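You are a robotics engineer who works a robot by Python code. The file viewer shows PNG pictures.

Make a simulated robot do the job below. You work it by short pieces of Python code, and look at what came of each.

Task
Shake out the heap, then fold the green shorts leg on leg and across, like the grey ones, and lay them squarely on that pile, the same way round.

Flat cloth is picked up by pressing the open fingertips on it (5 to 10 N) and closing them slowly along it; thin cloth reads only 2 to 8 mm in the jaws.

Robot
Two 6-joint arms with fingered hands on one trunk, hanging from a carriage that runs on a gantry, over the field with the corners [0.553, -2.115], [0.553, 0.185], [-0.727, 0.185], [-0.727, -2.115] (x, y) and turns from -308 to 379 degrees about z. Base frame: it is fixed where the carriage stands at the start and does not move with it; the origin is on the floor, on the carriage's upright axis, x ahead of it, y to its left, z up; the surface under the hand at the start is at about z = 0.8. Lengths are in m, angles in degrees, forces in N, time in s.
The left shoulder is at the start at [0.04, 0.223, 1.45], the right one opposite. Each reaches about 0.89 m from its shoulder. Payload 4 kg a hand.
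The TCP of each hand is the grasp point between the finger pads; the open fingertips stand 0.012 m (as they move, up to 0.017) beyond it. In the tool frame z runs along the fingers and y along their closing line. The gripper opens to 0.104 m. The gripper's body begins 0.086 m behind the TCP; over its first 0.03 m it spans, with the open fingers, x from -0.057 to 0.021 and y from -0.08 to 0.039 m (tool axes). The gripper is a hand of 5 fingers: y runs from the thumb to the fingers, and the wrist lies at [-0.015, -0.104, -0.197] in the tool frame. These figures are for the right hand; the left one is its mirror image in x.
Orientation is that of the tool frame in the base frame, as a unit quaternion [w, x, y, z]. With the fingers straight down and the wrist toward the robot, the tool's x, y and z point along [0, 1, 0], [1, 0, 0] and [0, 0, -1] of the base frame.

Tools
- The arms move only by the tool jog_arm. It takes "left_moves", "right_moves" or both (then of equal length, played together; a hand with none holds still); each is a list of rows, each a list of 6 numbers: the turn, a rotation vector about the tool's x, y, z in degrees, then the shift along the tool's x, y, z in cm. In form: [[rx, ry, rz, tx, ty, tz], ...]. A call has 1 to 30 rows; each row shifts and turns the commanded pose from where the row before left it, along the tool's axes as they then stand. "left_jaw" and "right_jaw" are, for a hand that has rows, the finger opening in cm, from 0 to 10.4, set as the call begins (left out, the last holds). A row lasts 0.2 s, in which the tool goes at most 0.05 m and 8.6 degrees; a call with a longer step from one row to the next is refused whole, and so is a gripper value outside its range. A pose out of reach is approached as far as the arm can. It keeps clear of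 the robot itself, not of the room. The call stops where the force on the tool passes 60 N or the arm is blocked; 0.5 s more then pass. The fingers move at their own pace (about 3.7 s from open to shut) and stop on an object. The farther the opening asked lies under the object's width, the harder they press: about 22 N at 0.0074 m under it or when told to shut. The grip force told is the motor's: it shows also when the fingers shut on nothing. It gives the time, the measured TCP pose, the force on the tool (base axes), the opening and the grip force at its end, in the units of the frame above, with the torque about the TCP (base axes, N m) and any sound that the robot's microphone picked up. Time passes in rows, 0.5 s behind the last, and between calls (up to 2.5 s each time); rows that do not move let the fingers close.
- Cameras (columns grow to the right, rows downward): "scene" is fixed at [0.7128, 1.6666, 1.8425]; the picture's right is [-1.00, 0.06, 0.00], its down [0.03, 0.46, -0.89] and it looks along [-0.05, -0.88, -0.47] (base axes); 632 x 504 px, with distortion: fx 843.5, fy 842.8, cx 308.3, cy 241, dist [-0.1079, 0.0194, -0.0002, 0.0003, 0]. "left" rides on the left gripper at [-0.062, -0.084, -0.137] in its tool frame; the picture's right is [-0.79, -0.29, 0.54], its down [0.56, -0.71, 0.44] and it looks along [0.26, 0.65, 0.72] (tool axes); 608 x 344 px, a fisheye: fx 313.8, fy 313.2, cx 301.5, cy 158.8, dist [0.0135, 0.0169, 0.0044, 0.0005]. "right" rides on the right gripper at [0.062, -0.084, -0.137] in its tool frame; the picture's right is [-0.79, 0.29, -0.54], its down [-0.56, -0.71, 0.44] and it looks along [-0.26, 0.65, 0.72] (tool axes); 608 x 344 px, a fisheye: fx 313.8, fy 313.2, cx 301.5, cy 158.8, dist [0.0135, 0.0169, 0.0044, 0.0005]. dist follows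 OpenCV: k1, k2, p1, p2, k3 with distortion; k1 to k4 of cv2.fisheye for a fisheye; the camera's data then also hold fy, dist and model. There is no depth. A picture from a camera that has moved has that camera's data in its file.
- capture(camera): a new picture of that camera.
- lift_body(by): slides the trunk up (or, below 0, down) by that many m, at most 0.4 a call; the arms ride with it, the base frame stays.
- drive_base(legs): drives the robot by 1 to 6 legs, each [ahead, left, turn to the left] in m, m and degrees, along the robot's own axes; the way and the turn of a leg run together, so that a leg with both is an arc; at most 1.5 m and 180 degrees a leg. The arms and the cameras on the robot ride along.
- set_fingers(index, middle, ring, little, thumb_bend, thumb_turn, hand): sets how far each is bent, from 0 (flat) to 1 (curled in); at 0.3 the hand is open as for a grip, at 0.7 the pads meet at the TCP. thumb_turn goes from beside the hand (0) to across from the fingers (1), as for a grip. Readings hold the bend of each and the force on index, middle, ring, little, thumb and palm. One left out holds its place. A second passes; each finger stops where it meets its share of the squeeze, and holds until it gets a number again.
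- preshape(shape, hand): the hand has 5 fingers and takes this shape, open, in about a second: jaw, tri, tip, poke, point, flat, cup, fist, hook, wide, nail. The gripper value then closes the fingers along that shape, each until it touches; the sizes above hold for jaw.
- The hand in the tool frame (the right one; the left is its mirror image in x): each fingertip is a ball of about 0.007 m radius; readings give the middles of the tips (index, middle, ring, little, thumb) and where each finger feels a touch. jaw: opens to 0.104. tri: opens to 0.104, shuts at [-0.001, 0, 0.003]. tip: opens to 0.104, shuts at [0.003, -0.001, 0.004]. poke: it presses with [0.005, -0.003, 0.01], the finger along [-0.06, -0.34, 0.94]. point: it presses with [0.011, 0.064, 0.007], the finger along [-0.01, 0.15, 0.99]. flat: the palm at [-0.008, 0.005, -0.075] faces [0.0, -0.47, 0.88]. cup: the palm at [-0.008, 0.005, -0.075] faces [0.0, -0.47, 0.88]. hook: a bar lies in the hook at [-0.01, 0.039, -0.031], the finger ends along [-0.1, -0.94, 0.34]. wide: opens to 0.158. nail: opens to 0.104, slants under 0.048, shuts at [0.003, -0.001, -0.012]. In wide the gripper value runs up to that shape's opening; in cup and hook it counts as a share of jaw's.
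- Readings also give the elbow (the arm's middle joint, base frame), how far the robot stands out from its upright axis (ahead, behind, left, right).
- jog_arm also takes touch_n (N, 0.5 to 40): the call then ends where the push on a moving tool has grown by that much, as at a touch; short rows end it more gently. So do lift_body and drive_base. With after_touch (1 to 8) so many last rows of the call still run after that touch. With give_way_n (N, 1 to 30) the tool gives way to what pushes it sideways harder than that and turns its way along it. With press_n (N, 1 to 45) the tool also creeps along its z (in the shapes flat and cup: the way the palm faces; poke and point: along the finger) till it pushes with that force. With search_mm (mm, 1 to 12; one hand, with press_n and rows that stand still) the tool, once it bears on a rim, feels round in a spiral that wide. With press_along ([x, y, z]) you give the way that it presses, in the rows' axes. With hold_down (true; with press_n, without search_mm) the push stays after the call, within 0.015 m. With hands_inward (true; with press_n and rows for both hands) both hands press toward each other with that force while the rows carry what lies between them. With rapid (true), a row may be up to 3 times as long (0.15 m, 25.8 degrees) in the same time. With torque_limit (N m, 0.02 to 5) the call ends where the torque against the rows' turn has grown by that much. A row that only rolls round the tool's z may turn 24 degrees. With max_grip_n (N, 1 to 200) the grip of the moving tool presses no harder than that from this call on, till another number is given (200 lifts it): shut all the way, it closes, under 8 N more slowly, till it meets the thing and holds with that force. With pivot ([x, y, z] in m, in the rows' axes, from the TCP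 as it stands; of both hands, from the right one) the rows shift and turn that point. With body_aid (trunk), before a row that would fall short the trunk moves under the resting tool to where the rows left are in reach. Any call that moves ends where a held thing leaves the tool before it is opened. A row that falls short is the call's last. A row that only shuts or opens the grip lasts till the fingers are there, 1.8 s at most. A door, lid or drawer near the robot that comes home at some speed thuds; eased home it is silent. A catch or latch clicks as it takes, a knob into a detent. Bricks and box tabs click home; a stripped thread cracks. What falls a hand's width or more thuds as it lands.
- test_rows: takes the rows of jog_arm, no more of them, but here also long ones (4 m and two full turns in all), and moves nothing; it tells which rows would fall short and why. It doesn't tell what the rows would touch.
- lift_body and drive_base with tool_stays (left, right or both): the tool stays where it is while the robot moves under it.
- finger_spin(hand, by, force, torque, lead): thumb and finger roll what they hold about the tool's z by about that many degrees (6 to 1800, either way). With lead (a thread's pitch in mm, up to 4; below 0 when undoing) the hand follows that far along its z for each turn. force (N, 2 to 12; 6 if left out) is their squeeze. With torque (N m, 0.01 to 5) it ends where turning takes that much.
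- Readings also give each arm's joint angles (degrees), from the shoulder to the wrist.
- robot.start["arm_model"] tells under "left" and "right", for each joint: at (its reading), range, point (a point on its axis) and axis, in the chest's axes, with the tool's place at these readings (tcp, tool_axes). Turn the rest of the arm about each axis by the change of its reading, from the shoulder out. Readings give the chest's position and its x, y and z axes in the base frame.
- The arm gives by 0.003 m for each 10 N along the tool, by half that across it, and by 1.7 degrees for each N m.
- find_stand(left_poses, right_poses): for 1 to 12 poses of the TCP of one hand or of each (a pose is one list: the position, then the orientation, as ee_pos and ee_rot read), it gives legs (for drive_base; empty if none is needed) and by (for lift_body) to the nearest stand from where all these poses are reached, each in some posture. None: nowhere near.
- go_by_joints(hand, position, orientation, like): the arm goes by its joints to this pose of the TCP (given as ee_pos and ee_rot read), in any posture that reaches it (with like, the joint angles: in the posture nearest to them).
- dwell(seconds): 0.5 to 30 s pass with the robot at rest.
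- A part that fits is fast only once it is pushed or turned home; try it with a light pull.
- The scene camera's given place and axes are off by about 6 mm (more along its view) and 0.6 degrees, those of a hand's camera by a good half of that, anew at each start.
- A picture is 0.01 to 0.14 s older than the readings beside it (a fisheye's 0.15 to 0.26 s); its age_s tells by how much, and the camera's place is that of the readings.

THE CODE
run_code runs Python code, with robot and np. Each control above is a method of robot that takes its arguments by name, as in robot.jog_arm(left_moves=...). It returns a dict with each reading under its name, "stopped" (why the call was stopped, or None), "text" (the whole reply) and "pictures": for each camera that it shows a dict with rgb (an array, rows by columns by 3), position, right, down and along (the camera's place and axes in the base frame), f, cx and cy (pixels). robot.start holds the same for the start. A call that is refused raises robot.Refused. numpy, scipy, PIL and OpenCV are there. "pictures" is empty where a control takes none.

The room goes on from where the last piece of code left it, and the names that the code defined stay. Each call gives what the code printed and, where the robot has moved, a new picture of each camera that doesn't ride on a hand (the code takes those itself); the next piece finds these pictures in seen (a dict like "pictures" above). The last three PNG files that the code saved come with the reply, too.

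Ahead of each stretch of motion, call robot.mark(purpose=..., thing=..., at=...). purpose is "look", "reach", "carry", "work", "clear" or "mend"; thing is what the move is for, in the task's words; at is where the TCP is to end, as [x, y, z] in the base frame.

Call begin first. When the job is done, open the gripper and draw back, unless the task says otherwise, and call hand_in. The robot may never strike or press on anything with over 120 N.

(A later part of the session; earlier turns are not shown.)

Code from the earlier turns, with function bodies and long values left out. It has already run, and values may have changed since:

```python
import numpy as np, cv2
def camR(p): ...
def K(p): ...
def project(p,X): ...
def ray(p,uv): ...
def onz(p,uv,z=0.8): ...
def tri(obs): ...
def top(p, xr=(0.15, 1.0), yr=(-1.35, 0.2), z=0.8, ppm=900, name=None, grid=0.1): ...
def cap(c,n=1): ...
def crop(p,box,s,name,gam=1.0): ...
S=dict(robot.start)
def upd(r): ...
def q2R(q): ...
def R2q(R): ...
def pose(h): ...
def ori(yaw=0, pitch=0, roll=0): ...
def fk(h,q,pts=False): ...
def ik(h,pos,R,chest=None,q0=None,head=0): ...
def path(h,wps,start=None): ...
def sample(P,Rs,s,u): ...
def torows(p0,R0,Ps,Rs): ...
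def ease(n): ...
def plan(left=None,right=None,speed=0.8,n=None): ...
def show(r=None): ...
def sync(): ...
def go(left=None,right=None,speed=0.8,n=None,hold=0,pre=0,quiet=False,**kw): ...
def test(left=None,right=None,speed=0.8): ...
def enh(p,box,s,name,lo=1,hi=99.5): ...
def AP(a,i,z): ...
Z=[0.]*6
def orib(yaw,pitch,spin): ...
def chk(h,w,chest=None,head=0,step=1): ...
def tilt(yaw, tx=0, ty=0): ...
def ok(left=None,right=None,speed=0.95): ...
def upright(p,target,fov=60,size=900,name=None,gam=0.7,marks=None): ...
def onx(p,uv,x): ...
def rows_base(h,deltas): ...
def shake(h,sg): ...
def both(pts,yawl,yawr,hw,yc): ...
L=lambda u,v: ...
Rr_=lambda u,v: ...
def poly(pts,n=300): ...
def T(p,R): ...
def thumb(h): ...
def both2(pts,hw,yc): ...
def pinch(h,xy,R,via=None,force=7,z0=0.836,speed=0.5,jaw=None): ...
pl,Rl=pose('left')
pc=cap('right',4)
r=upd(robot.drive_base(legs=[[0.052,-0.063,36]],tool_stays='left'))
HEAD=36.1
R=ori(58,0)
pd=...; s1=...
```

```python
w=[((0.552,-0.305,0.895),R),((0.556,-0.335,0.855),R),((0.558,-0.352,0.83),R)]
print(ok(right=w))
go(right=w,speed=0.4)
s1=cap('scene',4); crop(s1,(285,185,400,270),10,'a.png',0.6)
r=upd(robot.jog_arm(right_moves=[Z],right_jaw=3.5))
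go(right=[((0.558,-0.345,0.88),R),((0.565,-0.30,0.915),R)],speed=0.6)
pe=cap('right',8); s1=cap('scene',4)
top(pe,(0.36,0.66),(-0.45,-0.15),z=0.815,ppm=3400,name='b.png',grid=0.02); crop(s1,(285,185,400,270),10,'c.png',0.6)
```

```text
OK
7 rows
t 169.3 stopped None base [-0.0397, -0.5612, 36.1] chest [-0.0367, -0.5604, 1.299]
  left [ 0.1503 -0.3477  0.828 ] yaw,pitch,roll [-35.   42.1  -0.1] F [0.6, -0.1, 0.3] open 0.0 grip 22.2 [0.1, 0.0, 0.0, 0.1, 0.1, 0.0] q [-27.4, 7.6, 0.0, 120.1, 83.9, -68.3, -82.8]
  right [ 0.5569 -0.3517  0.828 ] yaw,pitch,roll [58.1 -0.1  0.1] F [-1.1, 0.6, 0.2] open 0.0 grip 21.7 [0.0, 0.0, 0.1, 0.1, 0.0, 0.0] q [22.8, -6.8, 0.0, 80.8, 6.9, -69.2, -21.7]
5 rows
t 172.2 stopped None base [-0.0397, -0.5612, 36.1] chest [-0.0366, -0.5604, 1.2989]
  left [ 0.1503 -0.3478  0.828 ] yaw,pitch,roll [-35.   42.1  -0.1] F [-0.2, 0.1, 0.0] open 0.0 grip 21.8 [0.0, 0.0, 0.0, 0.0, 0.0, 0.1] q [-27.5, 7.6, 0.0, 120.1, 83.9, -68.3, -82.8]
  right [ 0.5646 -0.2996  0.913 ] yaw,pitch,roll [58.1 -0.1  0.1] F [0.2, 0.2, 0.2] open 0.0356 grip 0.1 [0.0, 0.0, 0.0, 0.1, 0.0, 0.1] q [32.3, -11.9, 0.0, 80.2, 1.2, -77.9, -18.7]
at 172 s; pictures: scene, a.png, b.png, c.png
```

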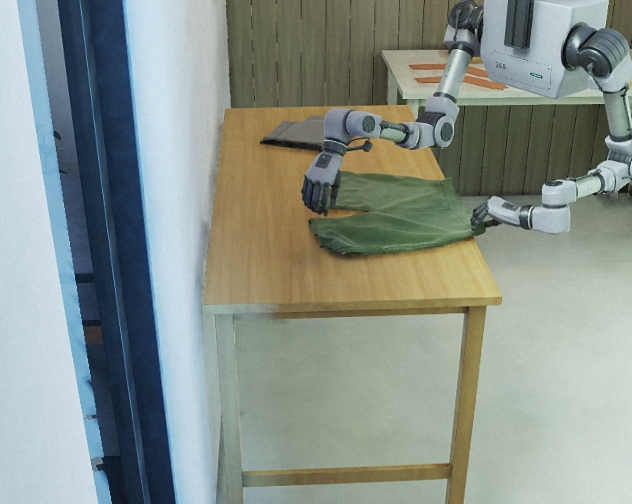

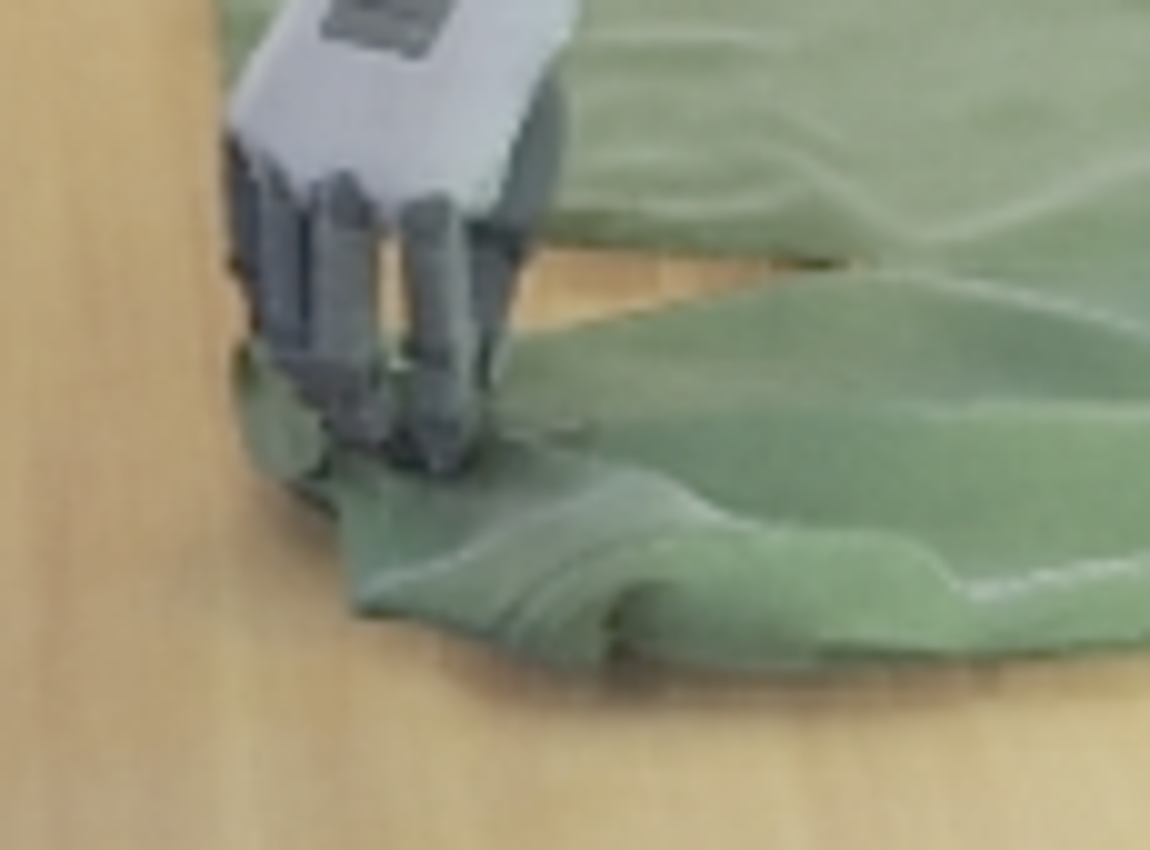

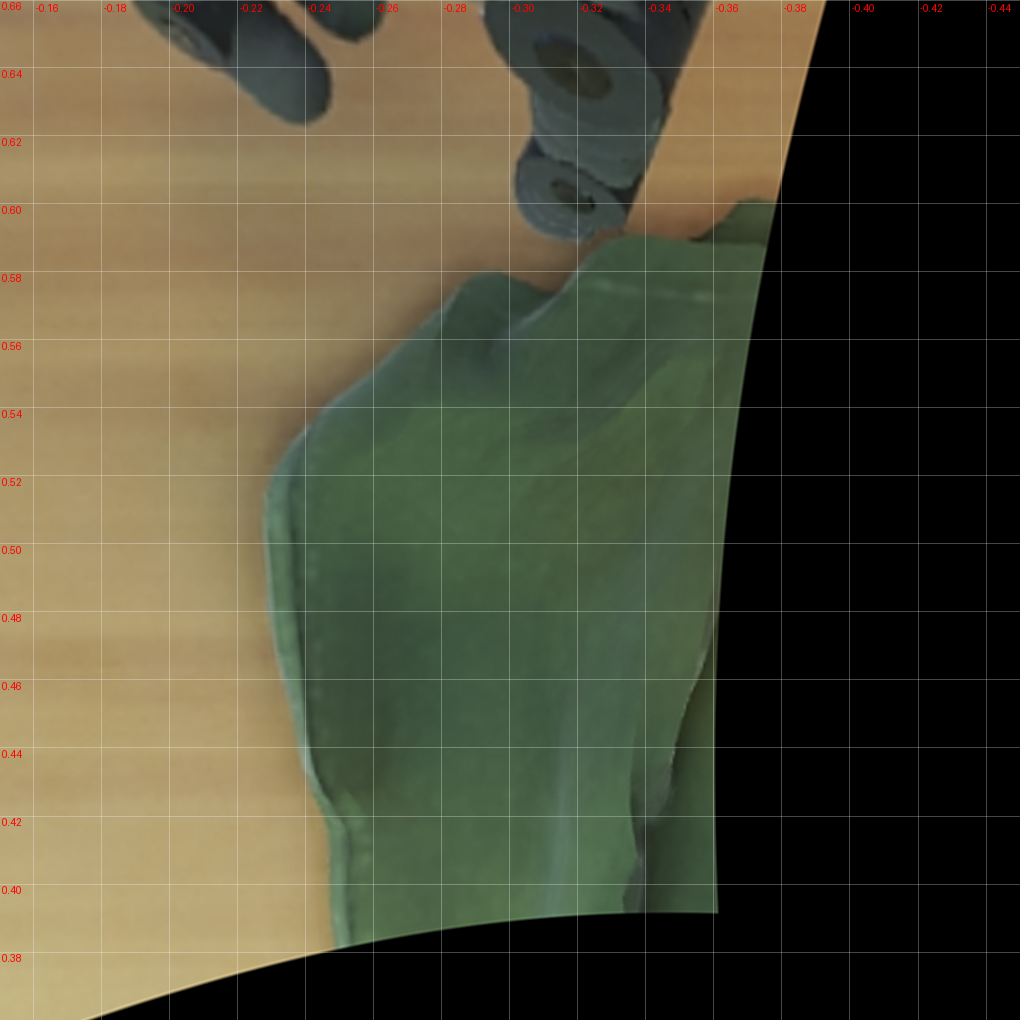

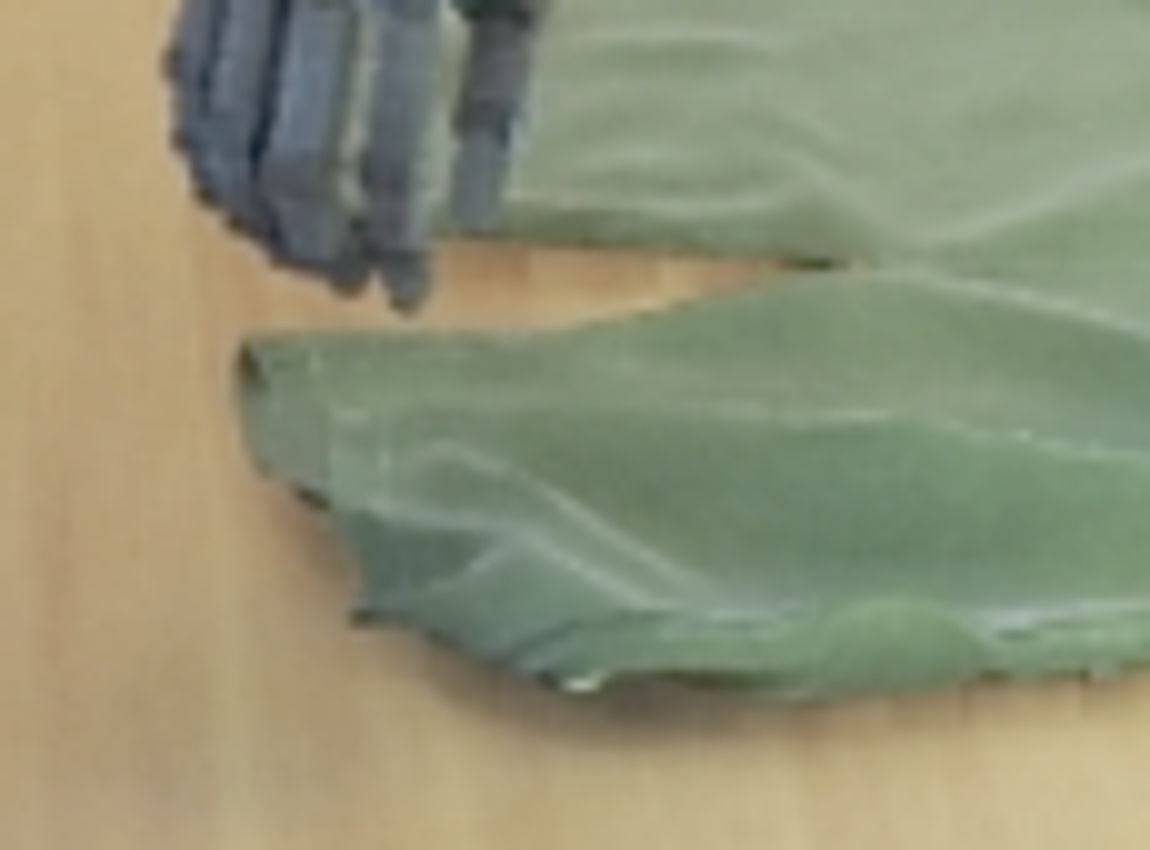

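```python
c0=np.array(S['chest position']); c1=c0+[0,-0.28,0]
for nm,h,pos,R_,ch in [('W1','left',(0.153,-0.365,0.875),orib(-30,46,30),c0),('W1','left',(0.153,-0.365,0.875),orib(-25,48,45),c0),
   ('W3','left',(0.155,-0.665,0.84),orib(-15,50,65),c1),('W3','left',(0.155,-0.665,0.84),orib(-20,45,55),c1),('W3','left',(0.155,-0.665,0.84),orib(-10,45,75),c1),
   ('H0','right',(0.52,-0.244,0.815),ori(85),c0),('H1','right',(0.515,-0.37,1.025),ori(80,0),c0),('H1','right',(0.515,-0.37,1.025),ori(75,10),c0),('H3','right',(0.527,-0.778,0.835),ori(80,0),c1),('H3','right',(0.527,-0.778,0.835),ori(80,-15),c1)]:
    print(nm,pos,ik(h,pos,R_,ch,head=HEAD))
print(tri([(pe,project(pe,[(0.52,-0.236,0.815)])[0]),(s1,(285+56,185+63.2))]))
```

```text
W1 (0.153, -0.365, 0.875) (array([-25.,   6.,   0., 127.,  83., -83., -97.]), 0.0)
W1 (0.153, -0.365, 0.875) (array([ -24.,    5.,    0.,  128.,   81.,  -87., -107.]), 0.0)
W3 (0.155, -0.665, 0.84) (array([ -27.,   -6.,    0.,  127.,   66.,  -93., -128.]), 0.0)
W3 (0.155, -0.665, 0.84) (array([ -25.,   -6.,    0.,  126.,   67.,  -94., -118.]), 0.0)
W3 (0.155, -0.665, 0.84) (array([ -26.,  -15.,    0.,  130.,   51., -101., -132.]), 0.0)
H0 (0.52, -0.244, 0.815) (array([ 36., -13.,   0.,  58.,  16., -67., -46.]), 0.0)
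H1 (0.515, -0.37, 1.025) (array([  32.,   -5.,    0.,  107.,   21., -110.,  -30.]), 0.0)
H1 (0.515, -0.37, 1.025) (array([  26.,   -2.,    0.,  114.,   26., -100.,  -25.]), 0.0)
H3 (0.527, -0.778, 0.835) (array([  8.,  16.,   0., 103.,  40., -81., -38.]), 0.0)
H3 (0.527, -0.778, 0.835) (array([ 16.,   7.,   0.,  96.,  23., -95., -39.]), 0.0)
(array([ 0.51872843, -0.2370423 ,  0.81757855]), [array([-0.8, -0.2]), array([-0.3, -0. ])])
at 172 s; pictures: none, as the robot has not moved
```

```python
R=ori(85,0)
robot.mark(purpose='reach',thing='green shorts, left side seam at the hem',at=[0.519,-0.24,0.815])
if pinch('right',(0.519,-0.240),R,via=[((0.528,-0.25,0.875),ori(80))],force=7,z0=0.84,speed=0.6,jaw=2.9):
    pc=cap('right',2); s1=cap('scene',3); crop(pc,(130,100,400,344),4,'a.png',0.7); crop(s1,(285,195,400,280),10,'b.png',0.6)
```

```text
touch [0.5189, -0.2395, 0.8145] [-0.3, -0.2, 1.5] True
t 178.1 stopped None base [-0.0397, -0.5612, 36.1] chest [-0.0364, -0.5603, 1.299]
  left [ 0.1505 -0.3476  0.8281] yaw,pitch,roll [-35.   42.1  -0.1] F [-0.3, 0.0, -0.1] open 0.0 grip 21.7 [0.1, 0.0, 0.0, 0.0, 0.0, 0.1] q [-27.4, 7.6, 0.0, 120.1, 83.9, -68.3, -82.8]
  right [ 0.5193 -0.239   0.8135] yaw,pitch,roll [84.7  0.3 -0.1] F [-0.7, -0.3, 5.9] open 0.0 grip 22.0 [0.1, 0.1, 0.0, 0.0, 0.0, 0.1] q [36.5, -13.1, 0.0, 56.4, 15.5, -66.2, -46.2]
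at 178 s; pictures: scene, a.png, b.png
```

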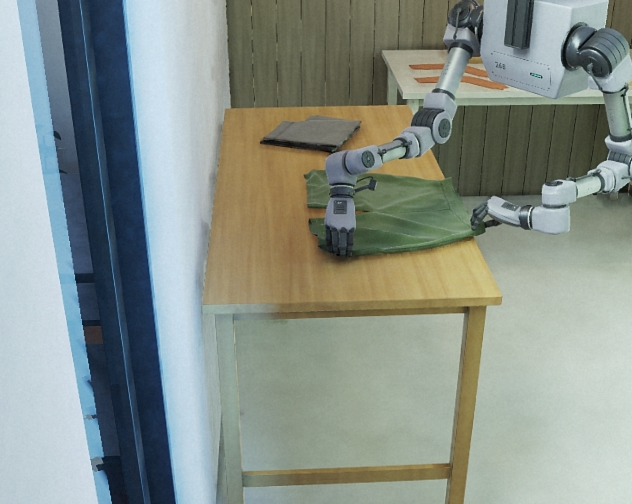

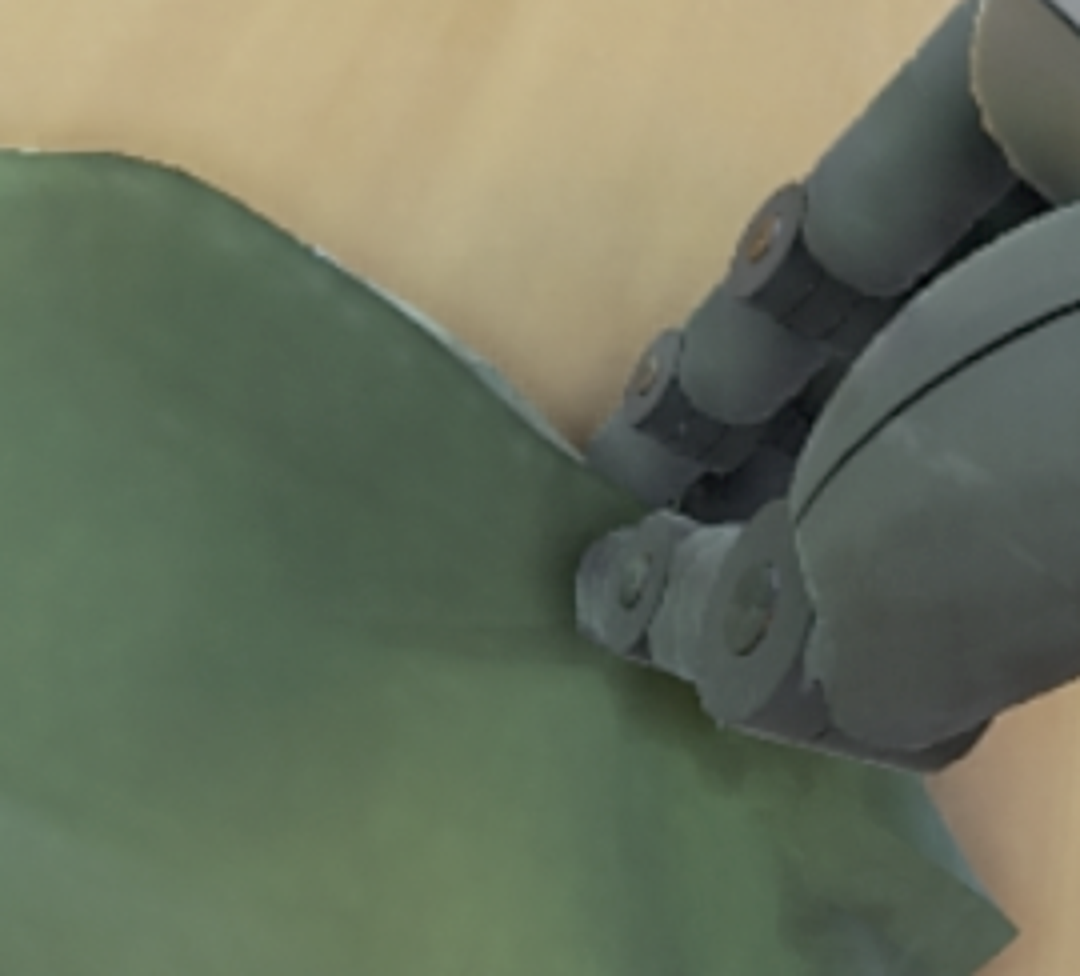

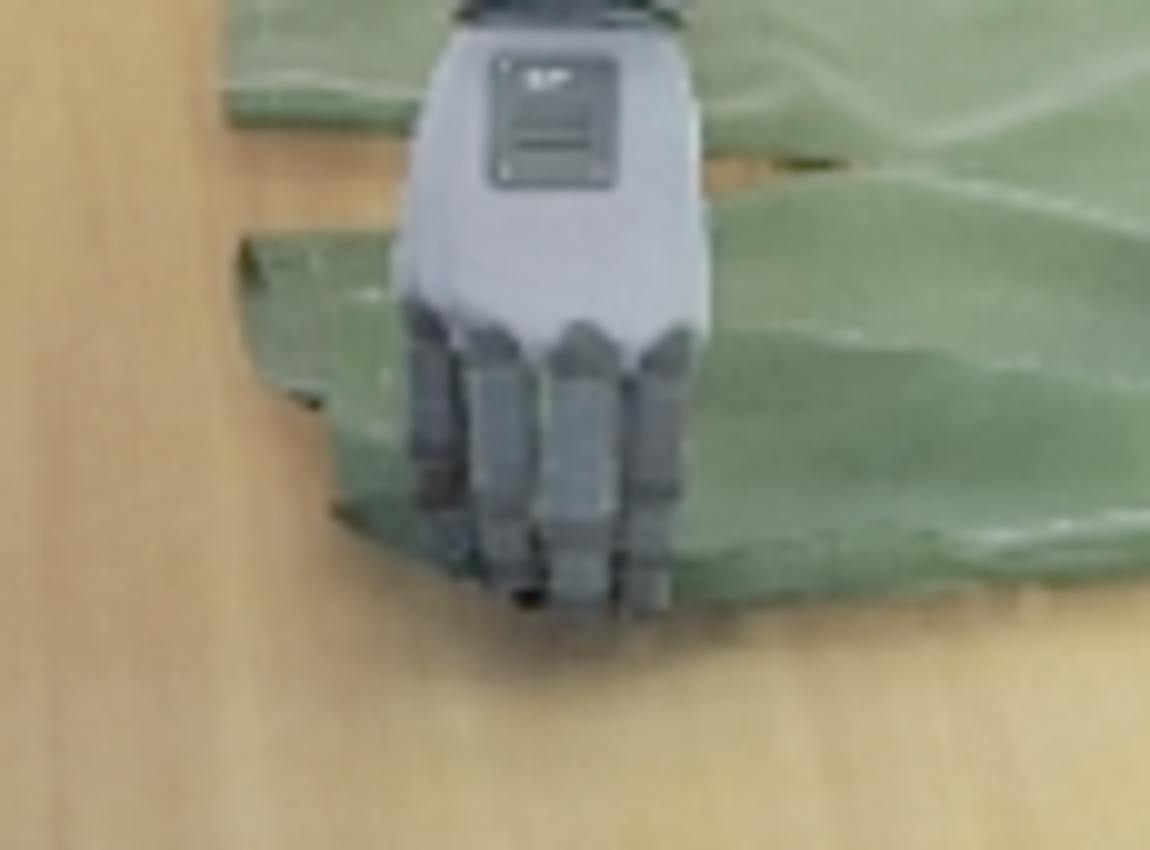

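```python
wl=[((0.151,-0.349,0.84),orib(-34,43,6)),((0.152,-0.355,0.858),orib(-30,45,24)),((0.153,-0.368,0.878),orib(-26,47,44))]
wr=[((0.519,-0.232,0.865),ori(85)),((0.517,-0.275,0.955),ori(82,4)),((0.513,-0.37,1.022),ori(80,6))]
t=ok(wl,wr,0.6); print(t)
if t=='OK':
    robot.mark(purpose='work',thing='green shorts, fold leg on leg',at=[0.527,-0.778,0.835])
    go(left=wl,right=wr,speed=0.6)
    pc=cap('right',2); s1=cap('scene',3); p2=cap('left',2)
    crop(s1,(280,140,520,280),5,'a.png',0.7); crop(pc,(0,0,608,344),2,'b.png',0.7); crop(p2,(0,0,608,344),2,'c.png',0.7)
```

```text
OK
10 rows
t 180.7 stopped None base [-0.0397, -0.5612, 36.1] chest [-0.0368, -0.5604, 1.299]
  left [ 0.152 -0.368  0.878] yaw,pitch,roll [-59.3  37.8  30.4] F [0.0, -0.4, 0.0] open 0.0 grip 22.0 [0.1, 0.1, 0.0, 0.0, 0.0, 0.0] q [-23.8, 4.2, 0.0, 128.9, 80.1, -88.4, -105.5]
  right [ 0.5123 -0.3693  1.0186] yaw,pitch,roll [80.4  5.8  0. ] F [-0.3, 0.4, -0.3] open 0.0 grip 21.8 [0.0, 0.0, 0.0, 0.0, 0.0, 0.0] q [28.5, -2.5, 0.0, 110.6, 26.7, -104.1, -28.9]
at 181 s; pictures: scene, a.png, b.png, c.png
```

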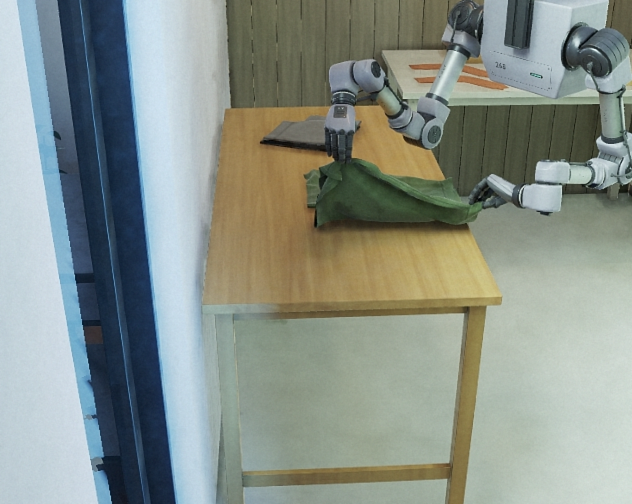

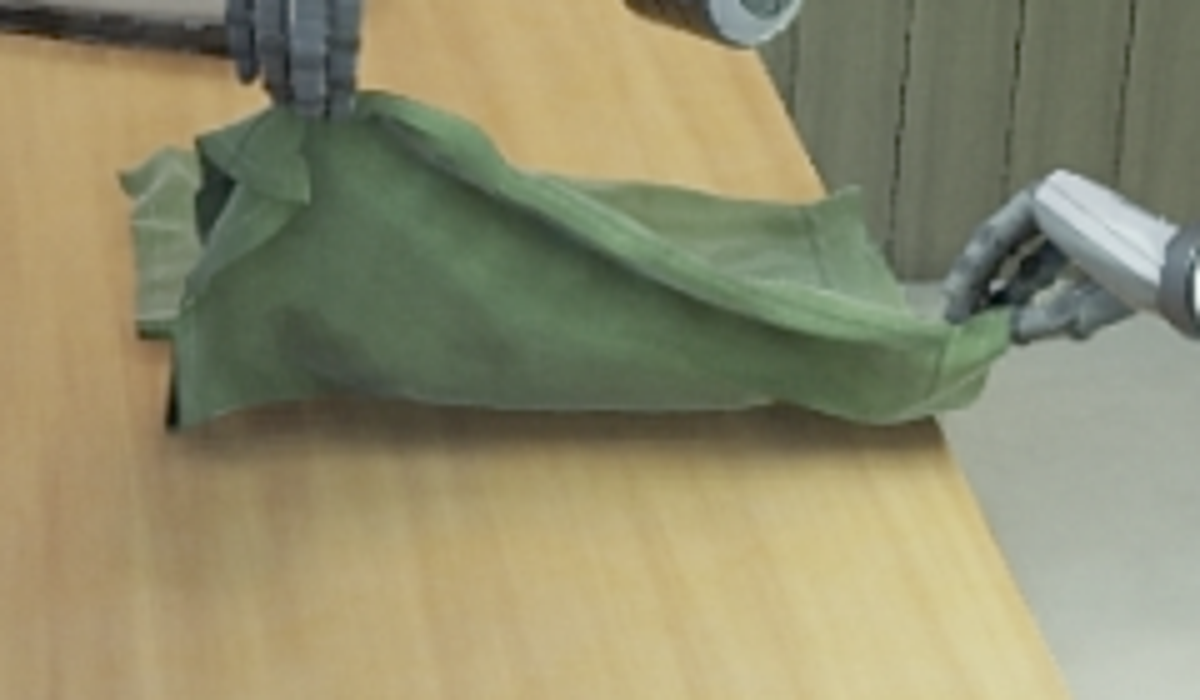

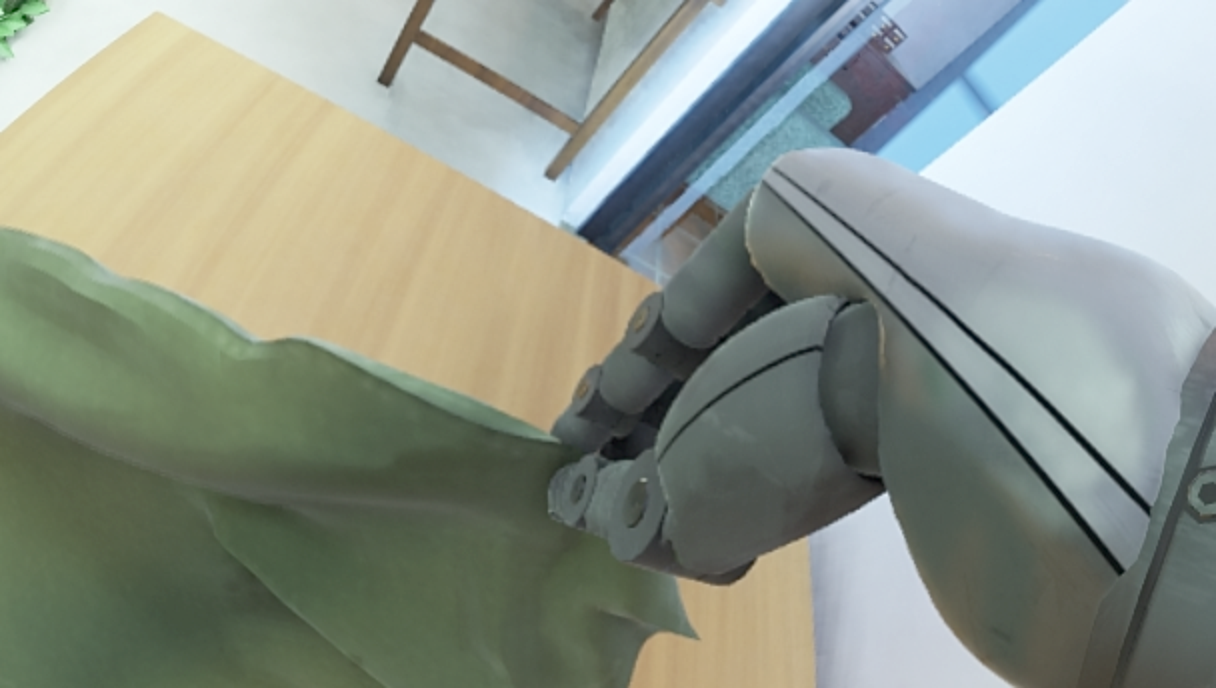

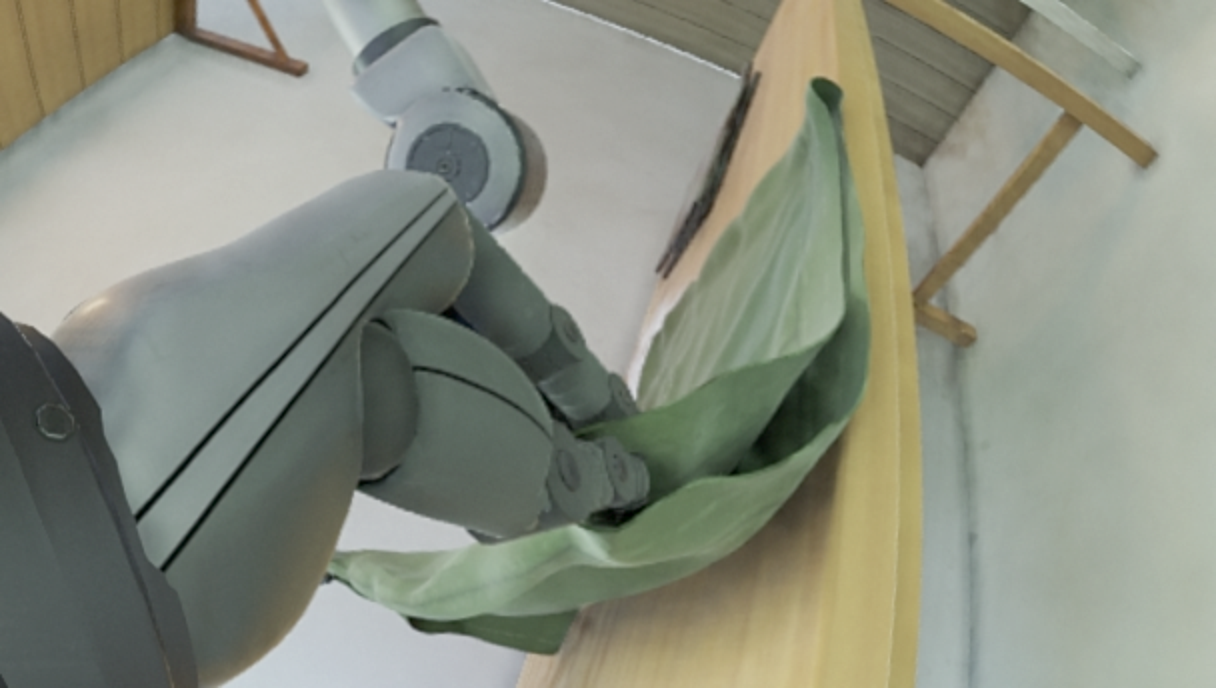

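```python
def drive_world(dx,dy,turn=0,**kw):
    th=np.radians(S['robot x, y, heading'][2]+turn/2)
    k=1/np.sinc(np.radians(turn)/2/np.pi)
    a=k*(np.cos(th)*dx+np.sin(th)*dy); l=k*(-np.sin(th)*dx+np.cos(th)*dy)
    r=upd(robot.drive_base(legs=[[float(a),float(l),float(turn)]],**kw)); sync(); show(r)
    if 'cut short' in r['text']: print('CUT SHORT')
    return r
drive_world(0,-0.27)
pc=cap('right',2); s1=cap('scene',3); p2=cap('left',2)
crop(s1,(280,110,520,250),5,'a.png',0.7); crop(pc,(0,0,608,344),2,'b.png',0.7); crop(p2,(0,0,608,344),2,'c.png',0.7)
```

```text
t 184.1 stopped None base [-0.0413, -0.8267, 35.9] chest [-0.0418, -0.8277, 1.2989]
  left [ 0.1482 -0.6361  0.8777] yaw,pitch,roll [-59.6  37.4  30.6] F [-0.1, -0.4, -0.2] open 0.0 grip 21.6 [0.0, 0.0, 0.0, 0.0, 0.0, 0.0] q [-23.8, 3.9, 0.0, 129.1, 79.4, -88.7, -105.7]
  right [ 0.5079 -0.6387  1.0193] yaw,pitch,roll [80.2  5.8  0. ] F [-0.4, 0.2, -0.6] open 0.0 grip 21.9 [0.0, 0.0, 0.0, 0.0, 0.0, 0.1] q [28.6, -2.6, 0.0, 110.7, 26.6, -104.2, -28.9]
at 185 s; pictures: scene, a.png, b.png, c.png
```

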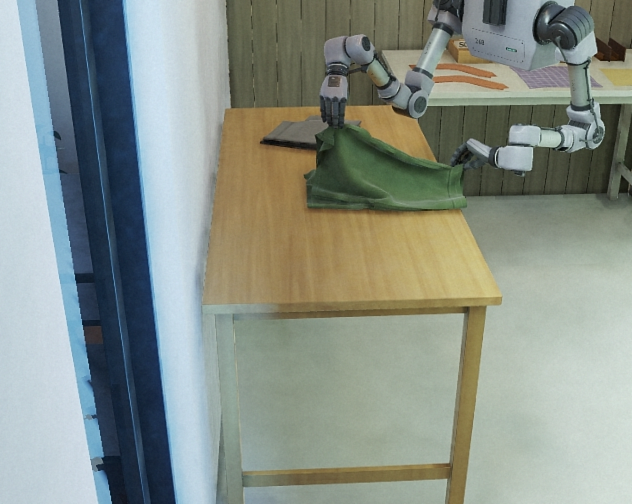

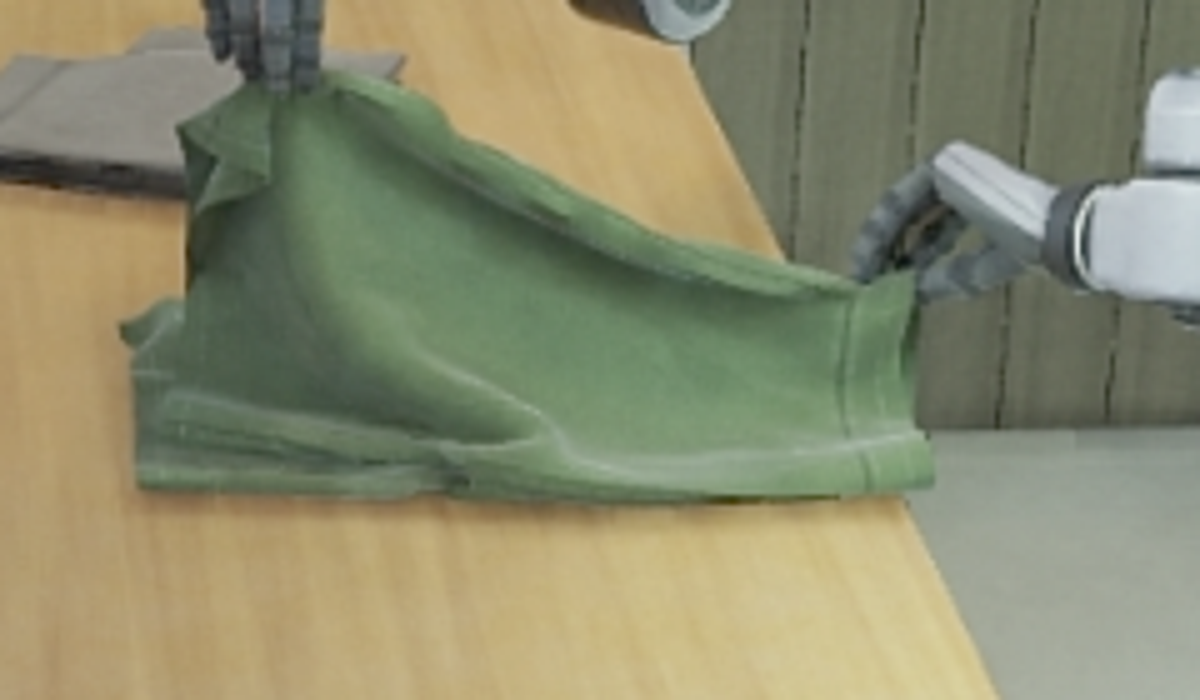

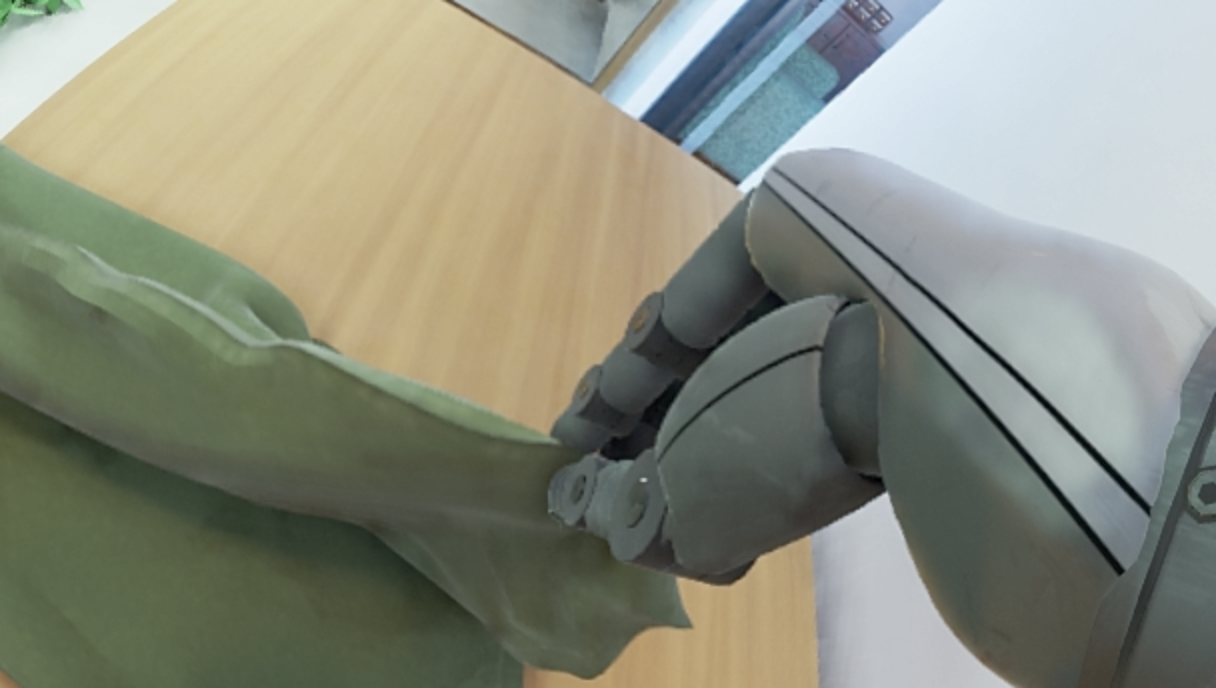

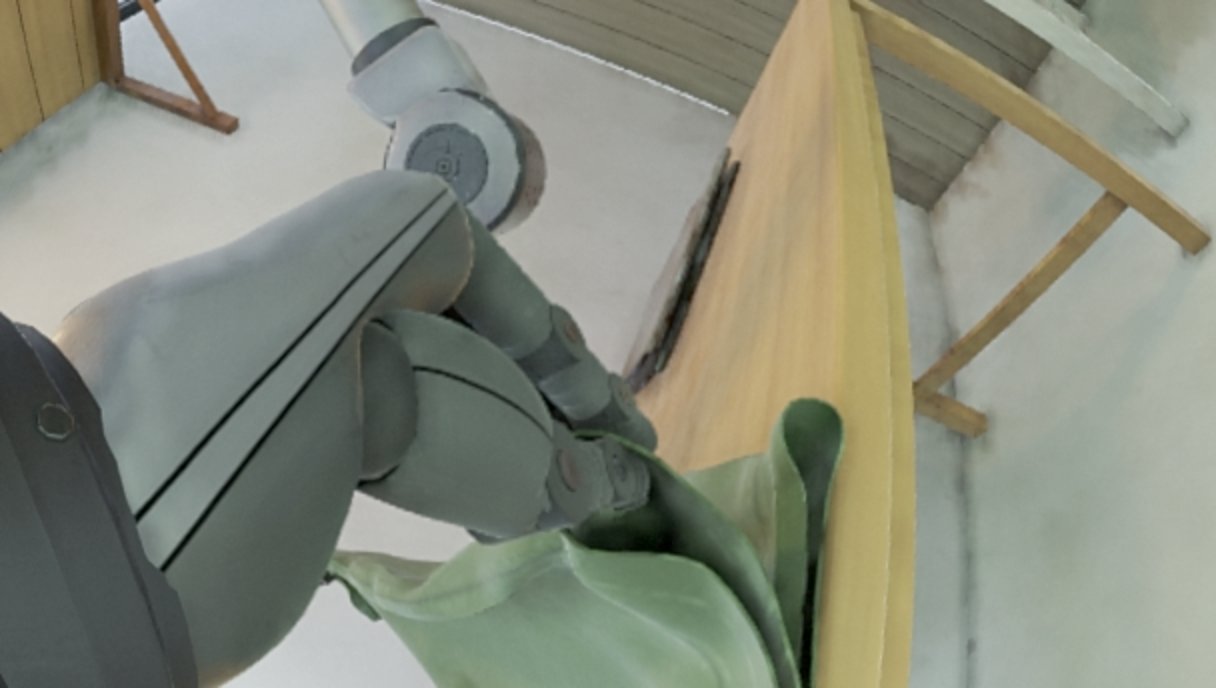

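```python
print('lower band end',onx(p2,[(405,200),(420,215)],0.147))
HEAD=35.9
wl=[((0.152,-0.655,0.862),orib(-24,47,52)),((0.154,-0.672,0.842),orib(-22,46,58))]
wr=[((0.516,-0.715,0.935),ori(80,16)),((0.523,-0.775,0.838),ori(80,30))]
t=ok(wl,wr,0.55); print(t,ik('left',*wl[1],head=HEAD),ik('right',*wr[1],head=HEAD))
if t=='OK':
    go(left=wl,right=wr,speed=0.55)
    pc=cap('right',3); s1=cap('scene',3); p2=cap('left',3)
    crop(s1,(280,120,500,230),6,'a.png',0.7); crop(pc,(0,0,608,344),2,'b.png',0.7); crop(p2,(0,0,608,344),2,'c.png',0.7)
```

```text
lower band end [[ 0.147      -0.67720791  0.81897905]
 [ 0.147      -0.670149    0.8068275 ]]
OK (array([ -25.,  -11.,    0.,  126.,   62., -100., -122.]), 0.0) (array([ -5.,  33.,   0., 101.,  85., -46., -59.]), 0.0)
9 rows
t 188.8 stopped None base [-0.0413, -0.8272, 35.9] chest [-0.0419, -0.8278, 1.299]
  left [ 0.1527 -0.6717  0.8417] yaw,pitch,roll [-70.4  28.5  37.5] F [-0.5, 0.0, -0.1] open 0.0 grip 22.4 [0.0, 0.0, 0.1, 0.0, 0.1, 0.0] q [-25.1, -10.6, 0.0, 126.2, 62.4, -100.1, -122.3]
  right [ 0.5226 -0.774   0.8383] yaw,pitch,roll [79.9 29.9 -0.3] F [0.1, 0.8, 0.5] open 0.0 grip 21.8 [0.1, 0.1, 0.0, 0.0, 0.1, 0.0] q [-4.9, 32.3, 0.0, 101.3, 83.8, -46.3, -58.3]
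at 189 s; pictures: scene, a.png, b.png, c.png
```

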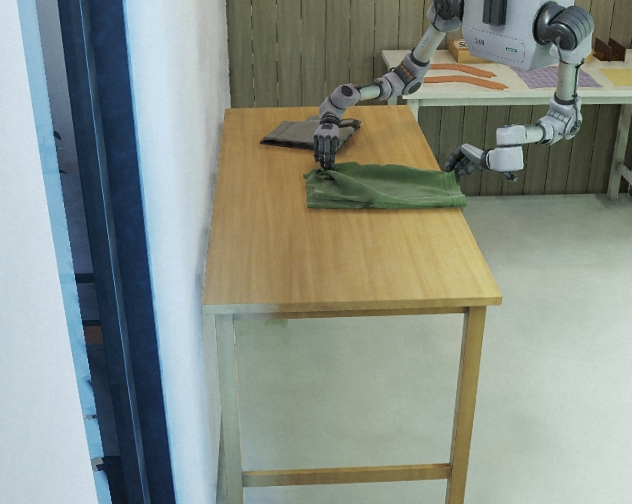

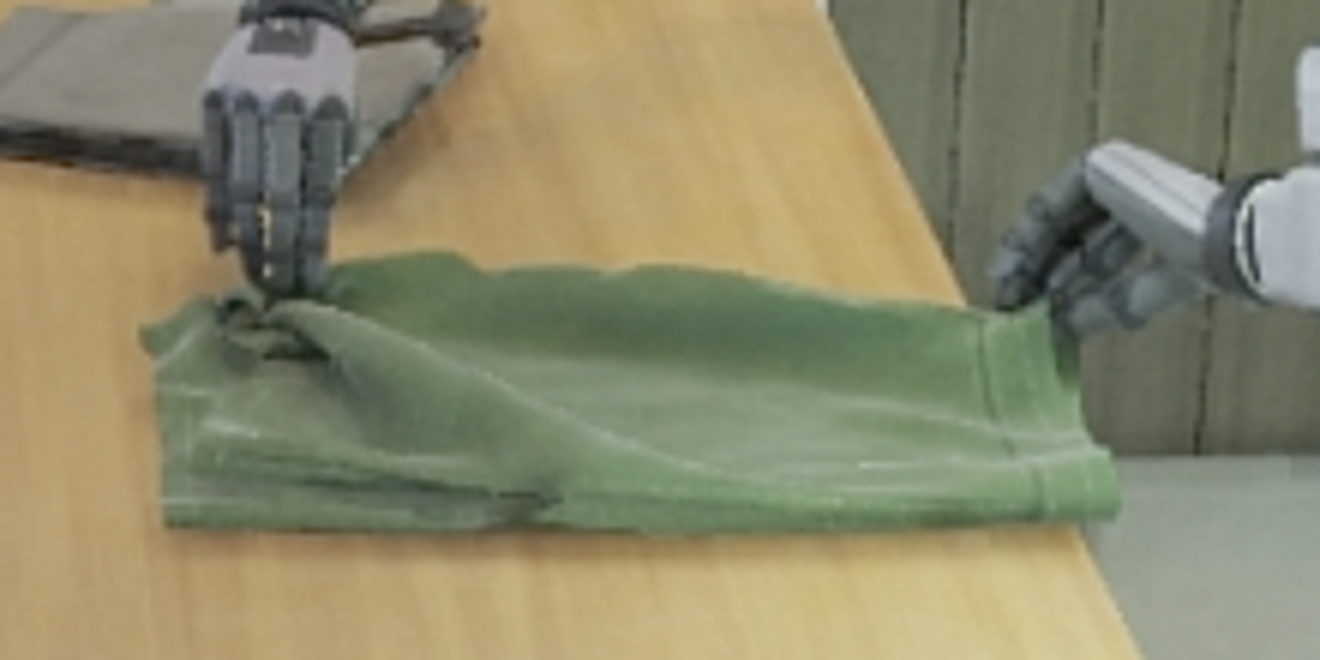

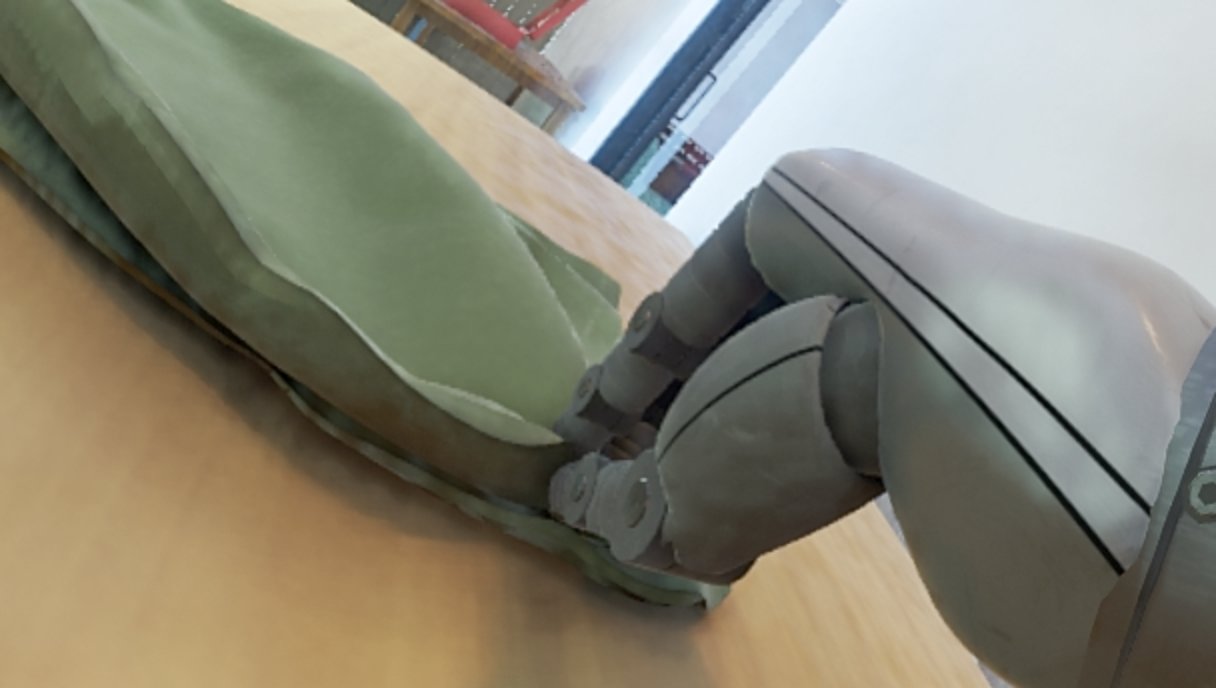

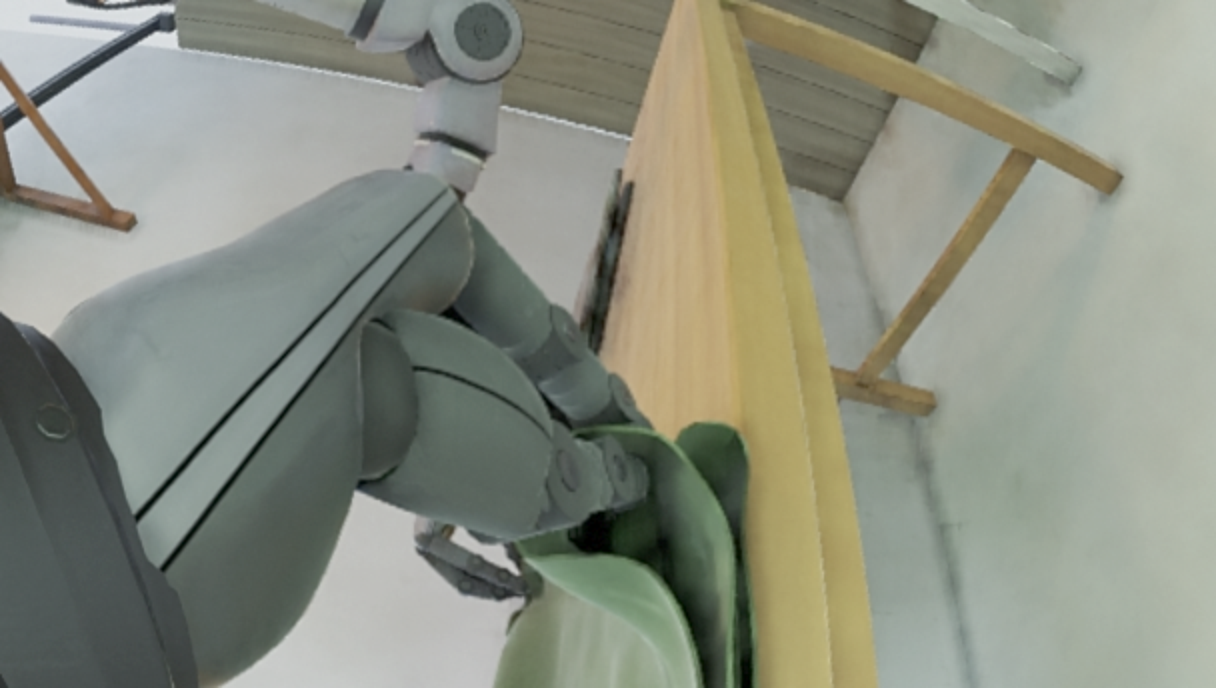

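```python
wl=[((0.135,-0.672,0.846),orib(-24,47,54)),((0.112,-0.665,0.853),orib(-26,48,46)),((0.095,-0.64,0.875),orib(-30,48,30))]
wr=[((0.523,-0.792,0.846),ori(80,28)),((0.523,-0.81,0.885),ori(72,18)),((0.52,-0.80,0.96),ori(55,4))]
t=ok(wl,wr,0.55); print(t)
if t=='OK':
    robot.mark(purpose='clear',thing='green shorts, folded leg on leg',at=[0.52,-0.80,0.96])
    r=upd(robot.jog_arm(left_moves=[Z],right_moves=[Z],left_jaw=2.2,right_jaw=2.8))
    go(left=wl,right=wr,speed=0.55)
    pf=cap('right',8); s1=cap('scene',4); p2=cap('left',3)
    crop(s1,(280,120,500,230),6,'a.png',0.7); top(pf,(0.25,0.70),(-0.90,-0.42),z=0.82,ppm=2200,name='b.png',grid=0.05); crop(p2,(0,0,608,344),2,'c.png',0.7)
```

```text
OK
9 rows
t 192.2 stopped None base [-0.0413, -0.8272, 35.9] chest [-0.0417, -0.8279, 1.299]
  left [ 0.0943 -0.6394  0.8749] yaw,pitch,roll [-51.3  43.8  21.7] F [-0.6, -0.3, 0.2] open 0.023 grip 0.0 [0.0, 0.0, 0.0, 0.0, 0.0, 0.0] q [-33.4, 17.7, 0.0, 129.9, 94.3, -73.4, -104.1]
  right [ 0.5194 -0.8001  0.9597] yaw,pitch,roll [54.9  4.3 -0.1] F [0.1, 0.4, 0.3] open 0.0292 grip 0.0 [0.0, 0.0, 0.0, 0.0, 0.1, 0.0] q [3.0, 24.8, 0.0, 127.0, 31.7, -84.7, -0.9]
at 192 s; pictures: scene, a.png, b.png, c.png
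```

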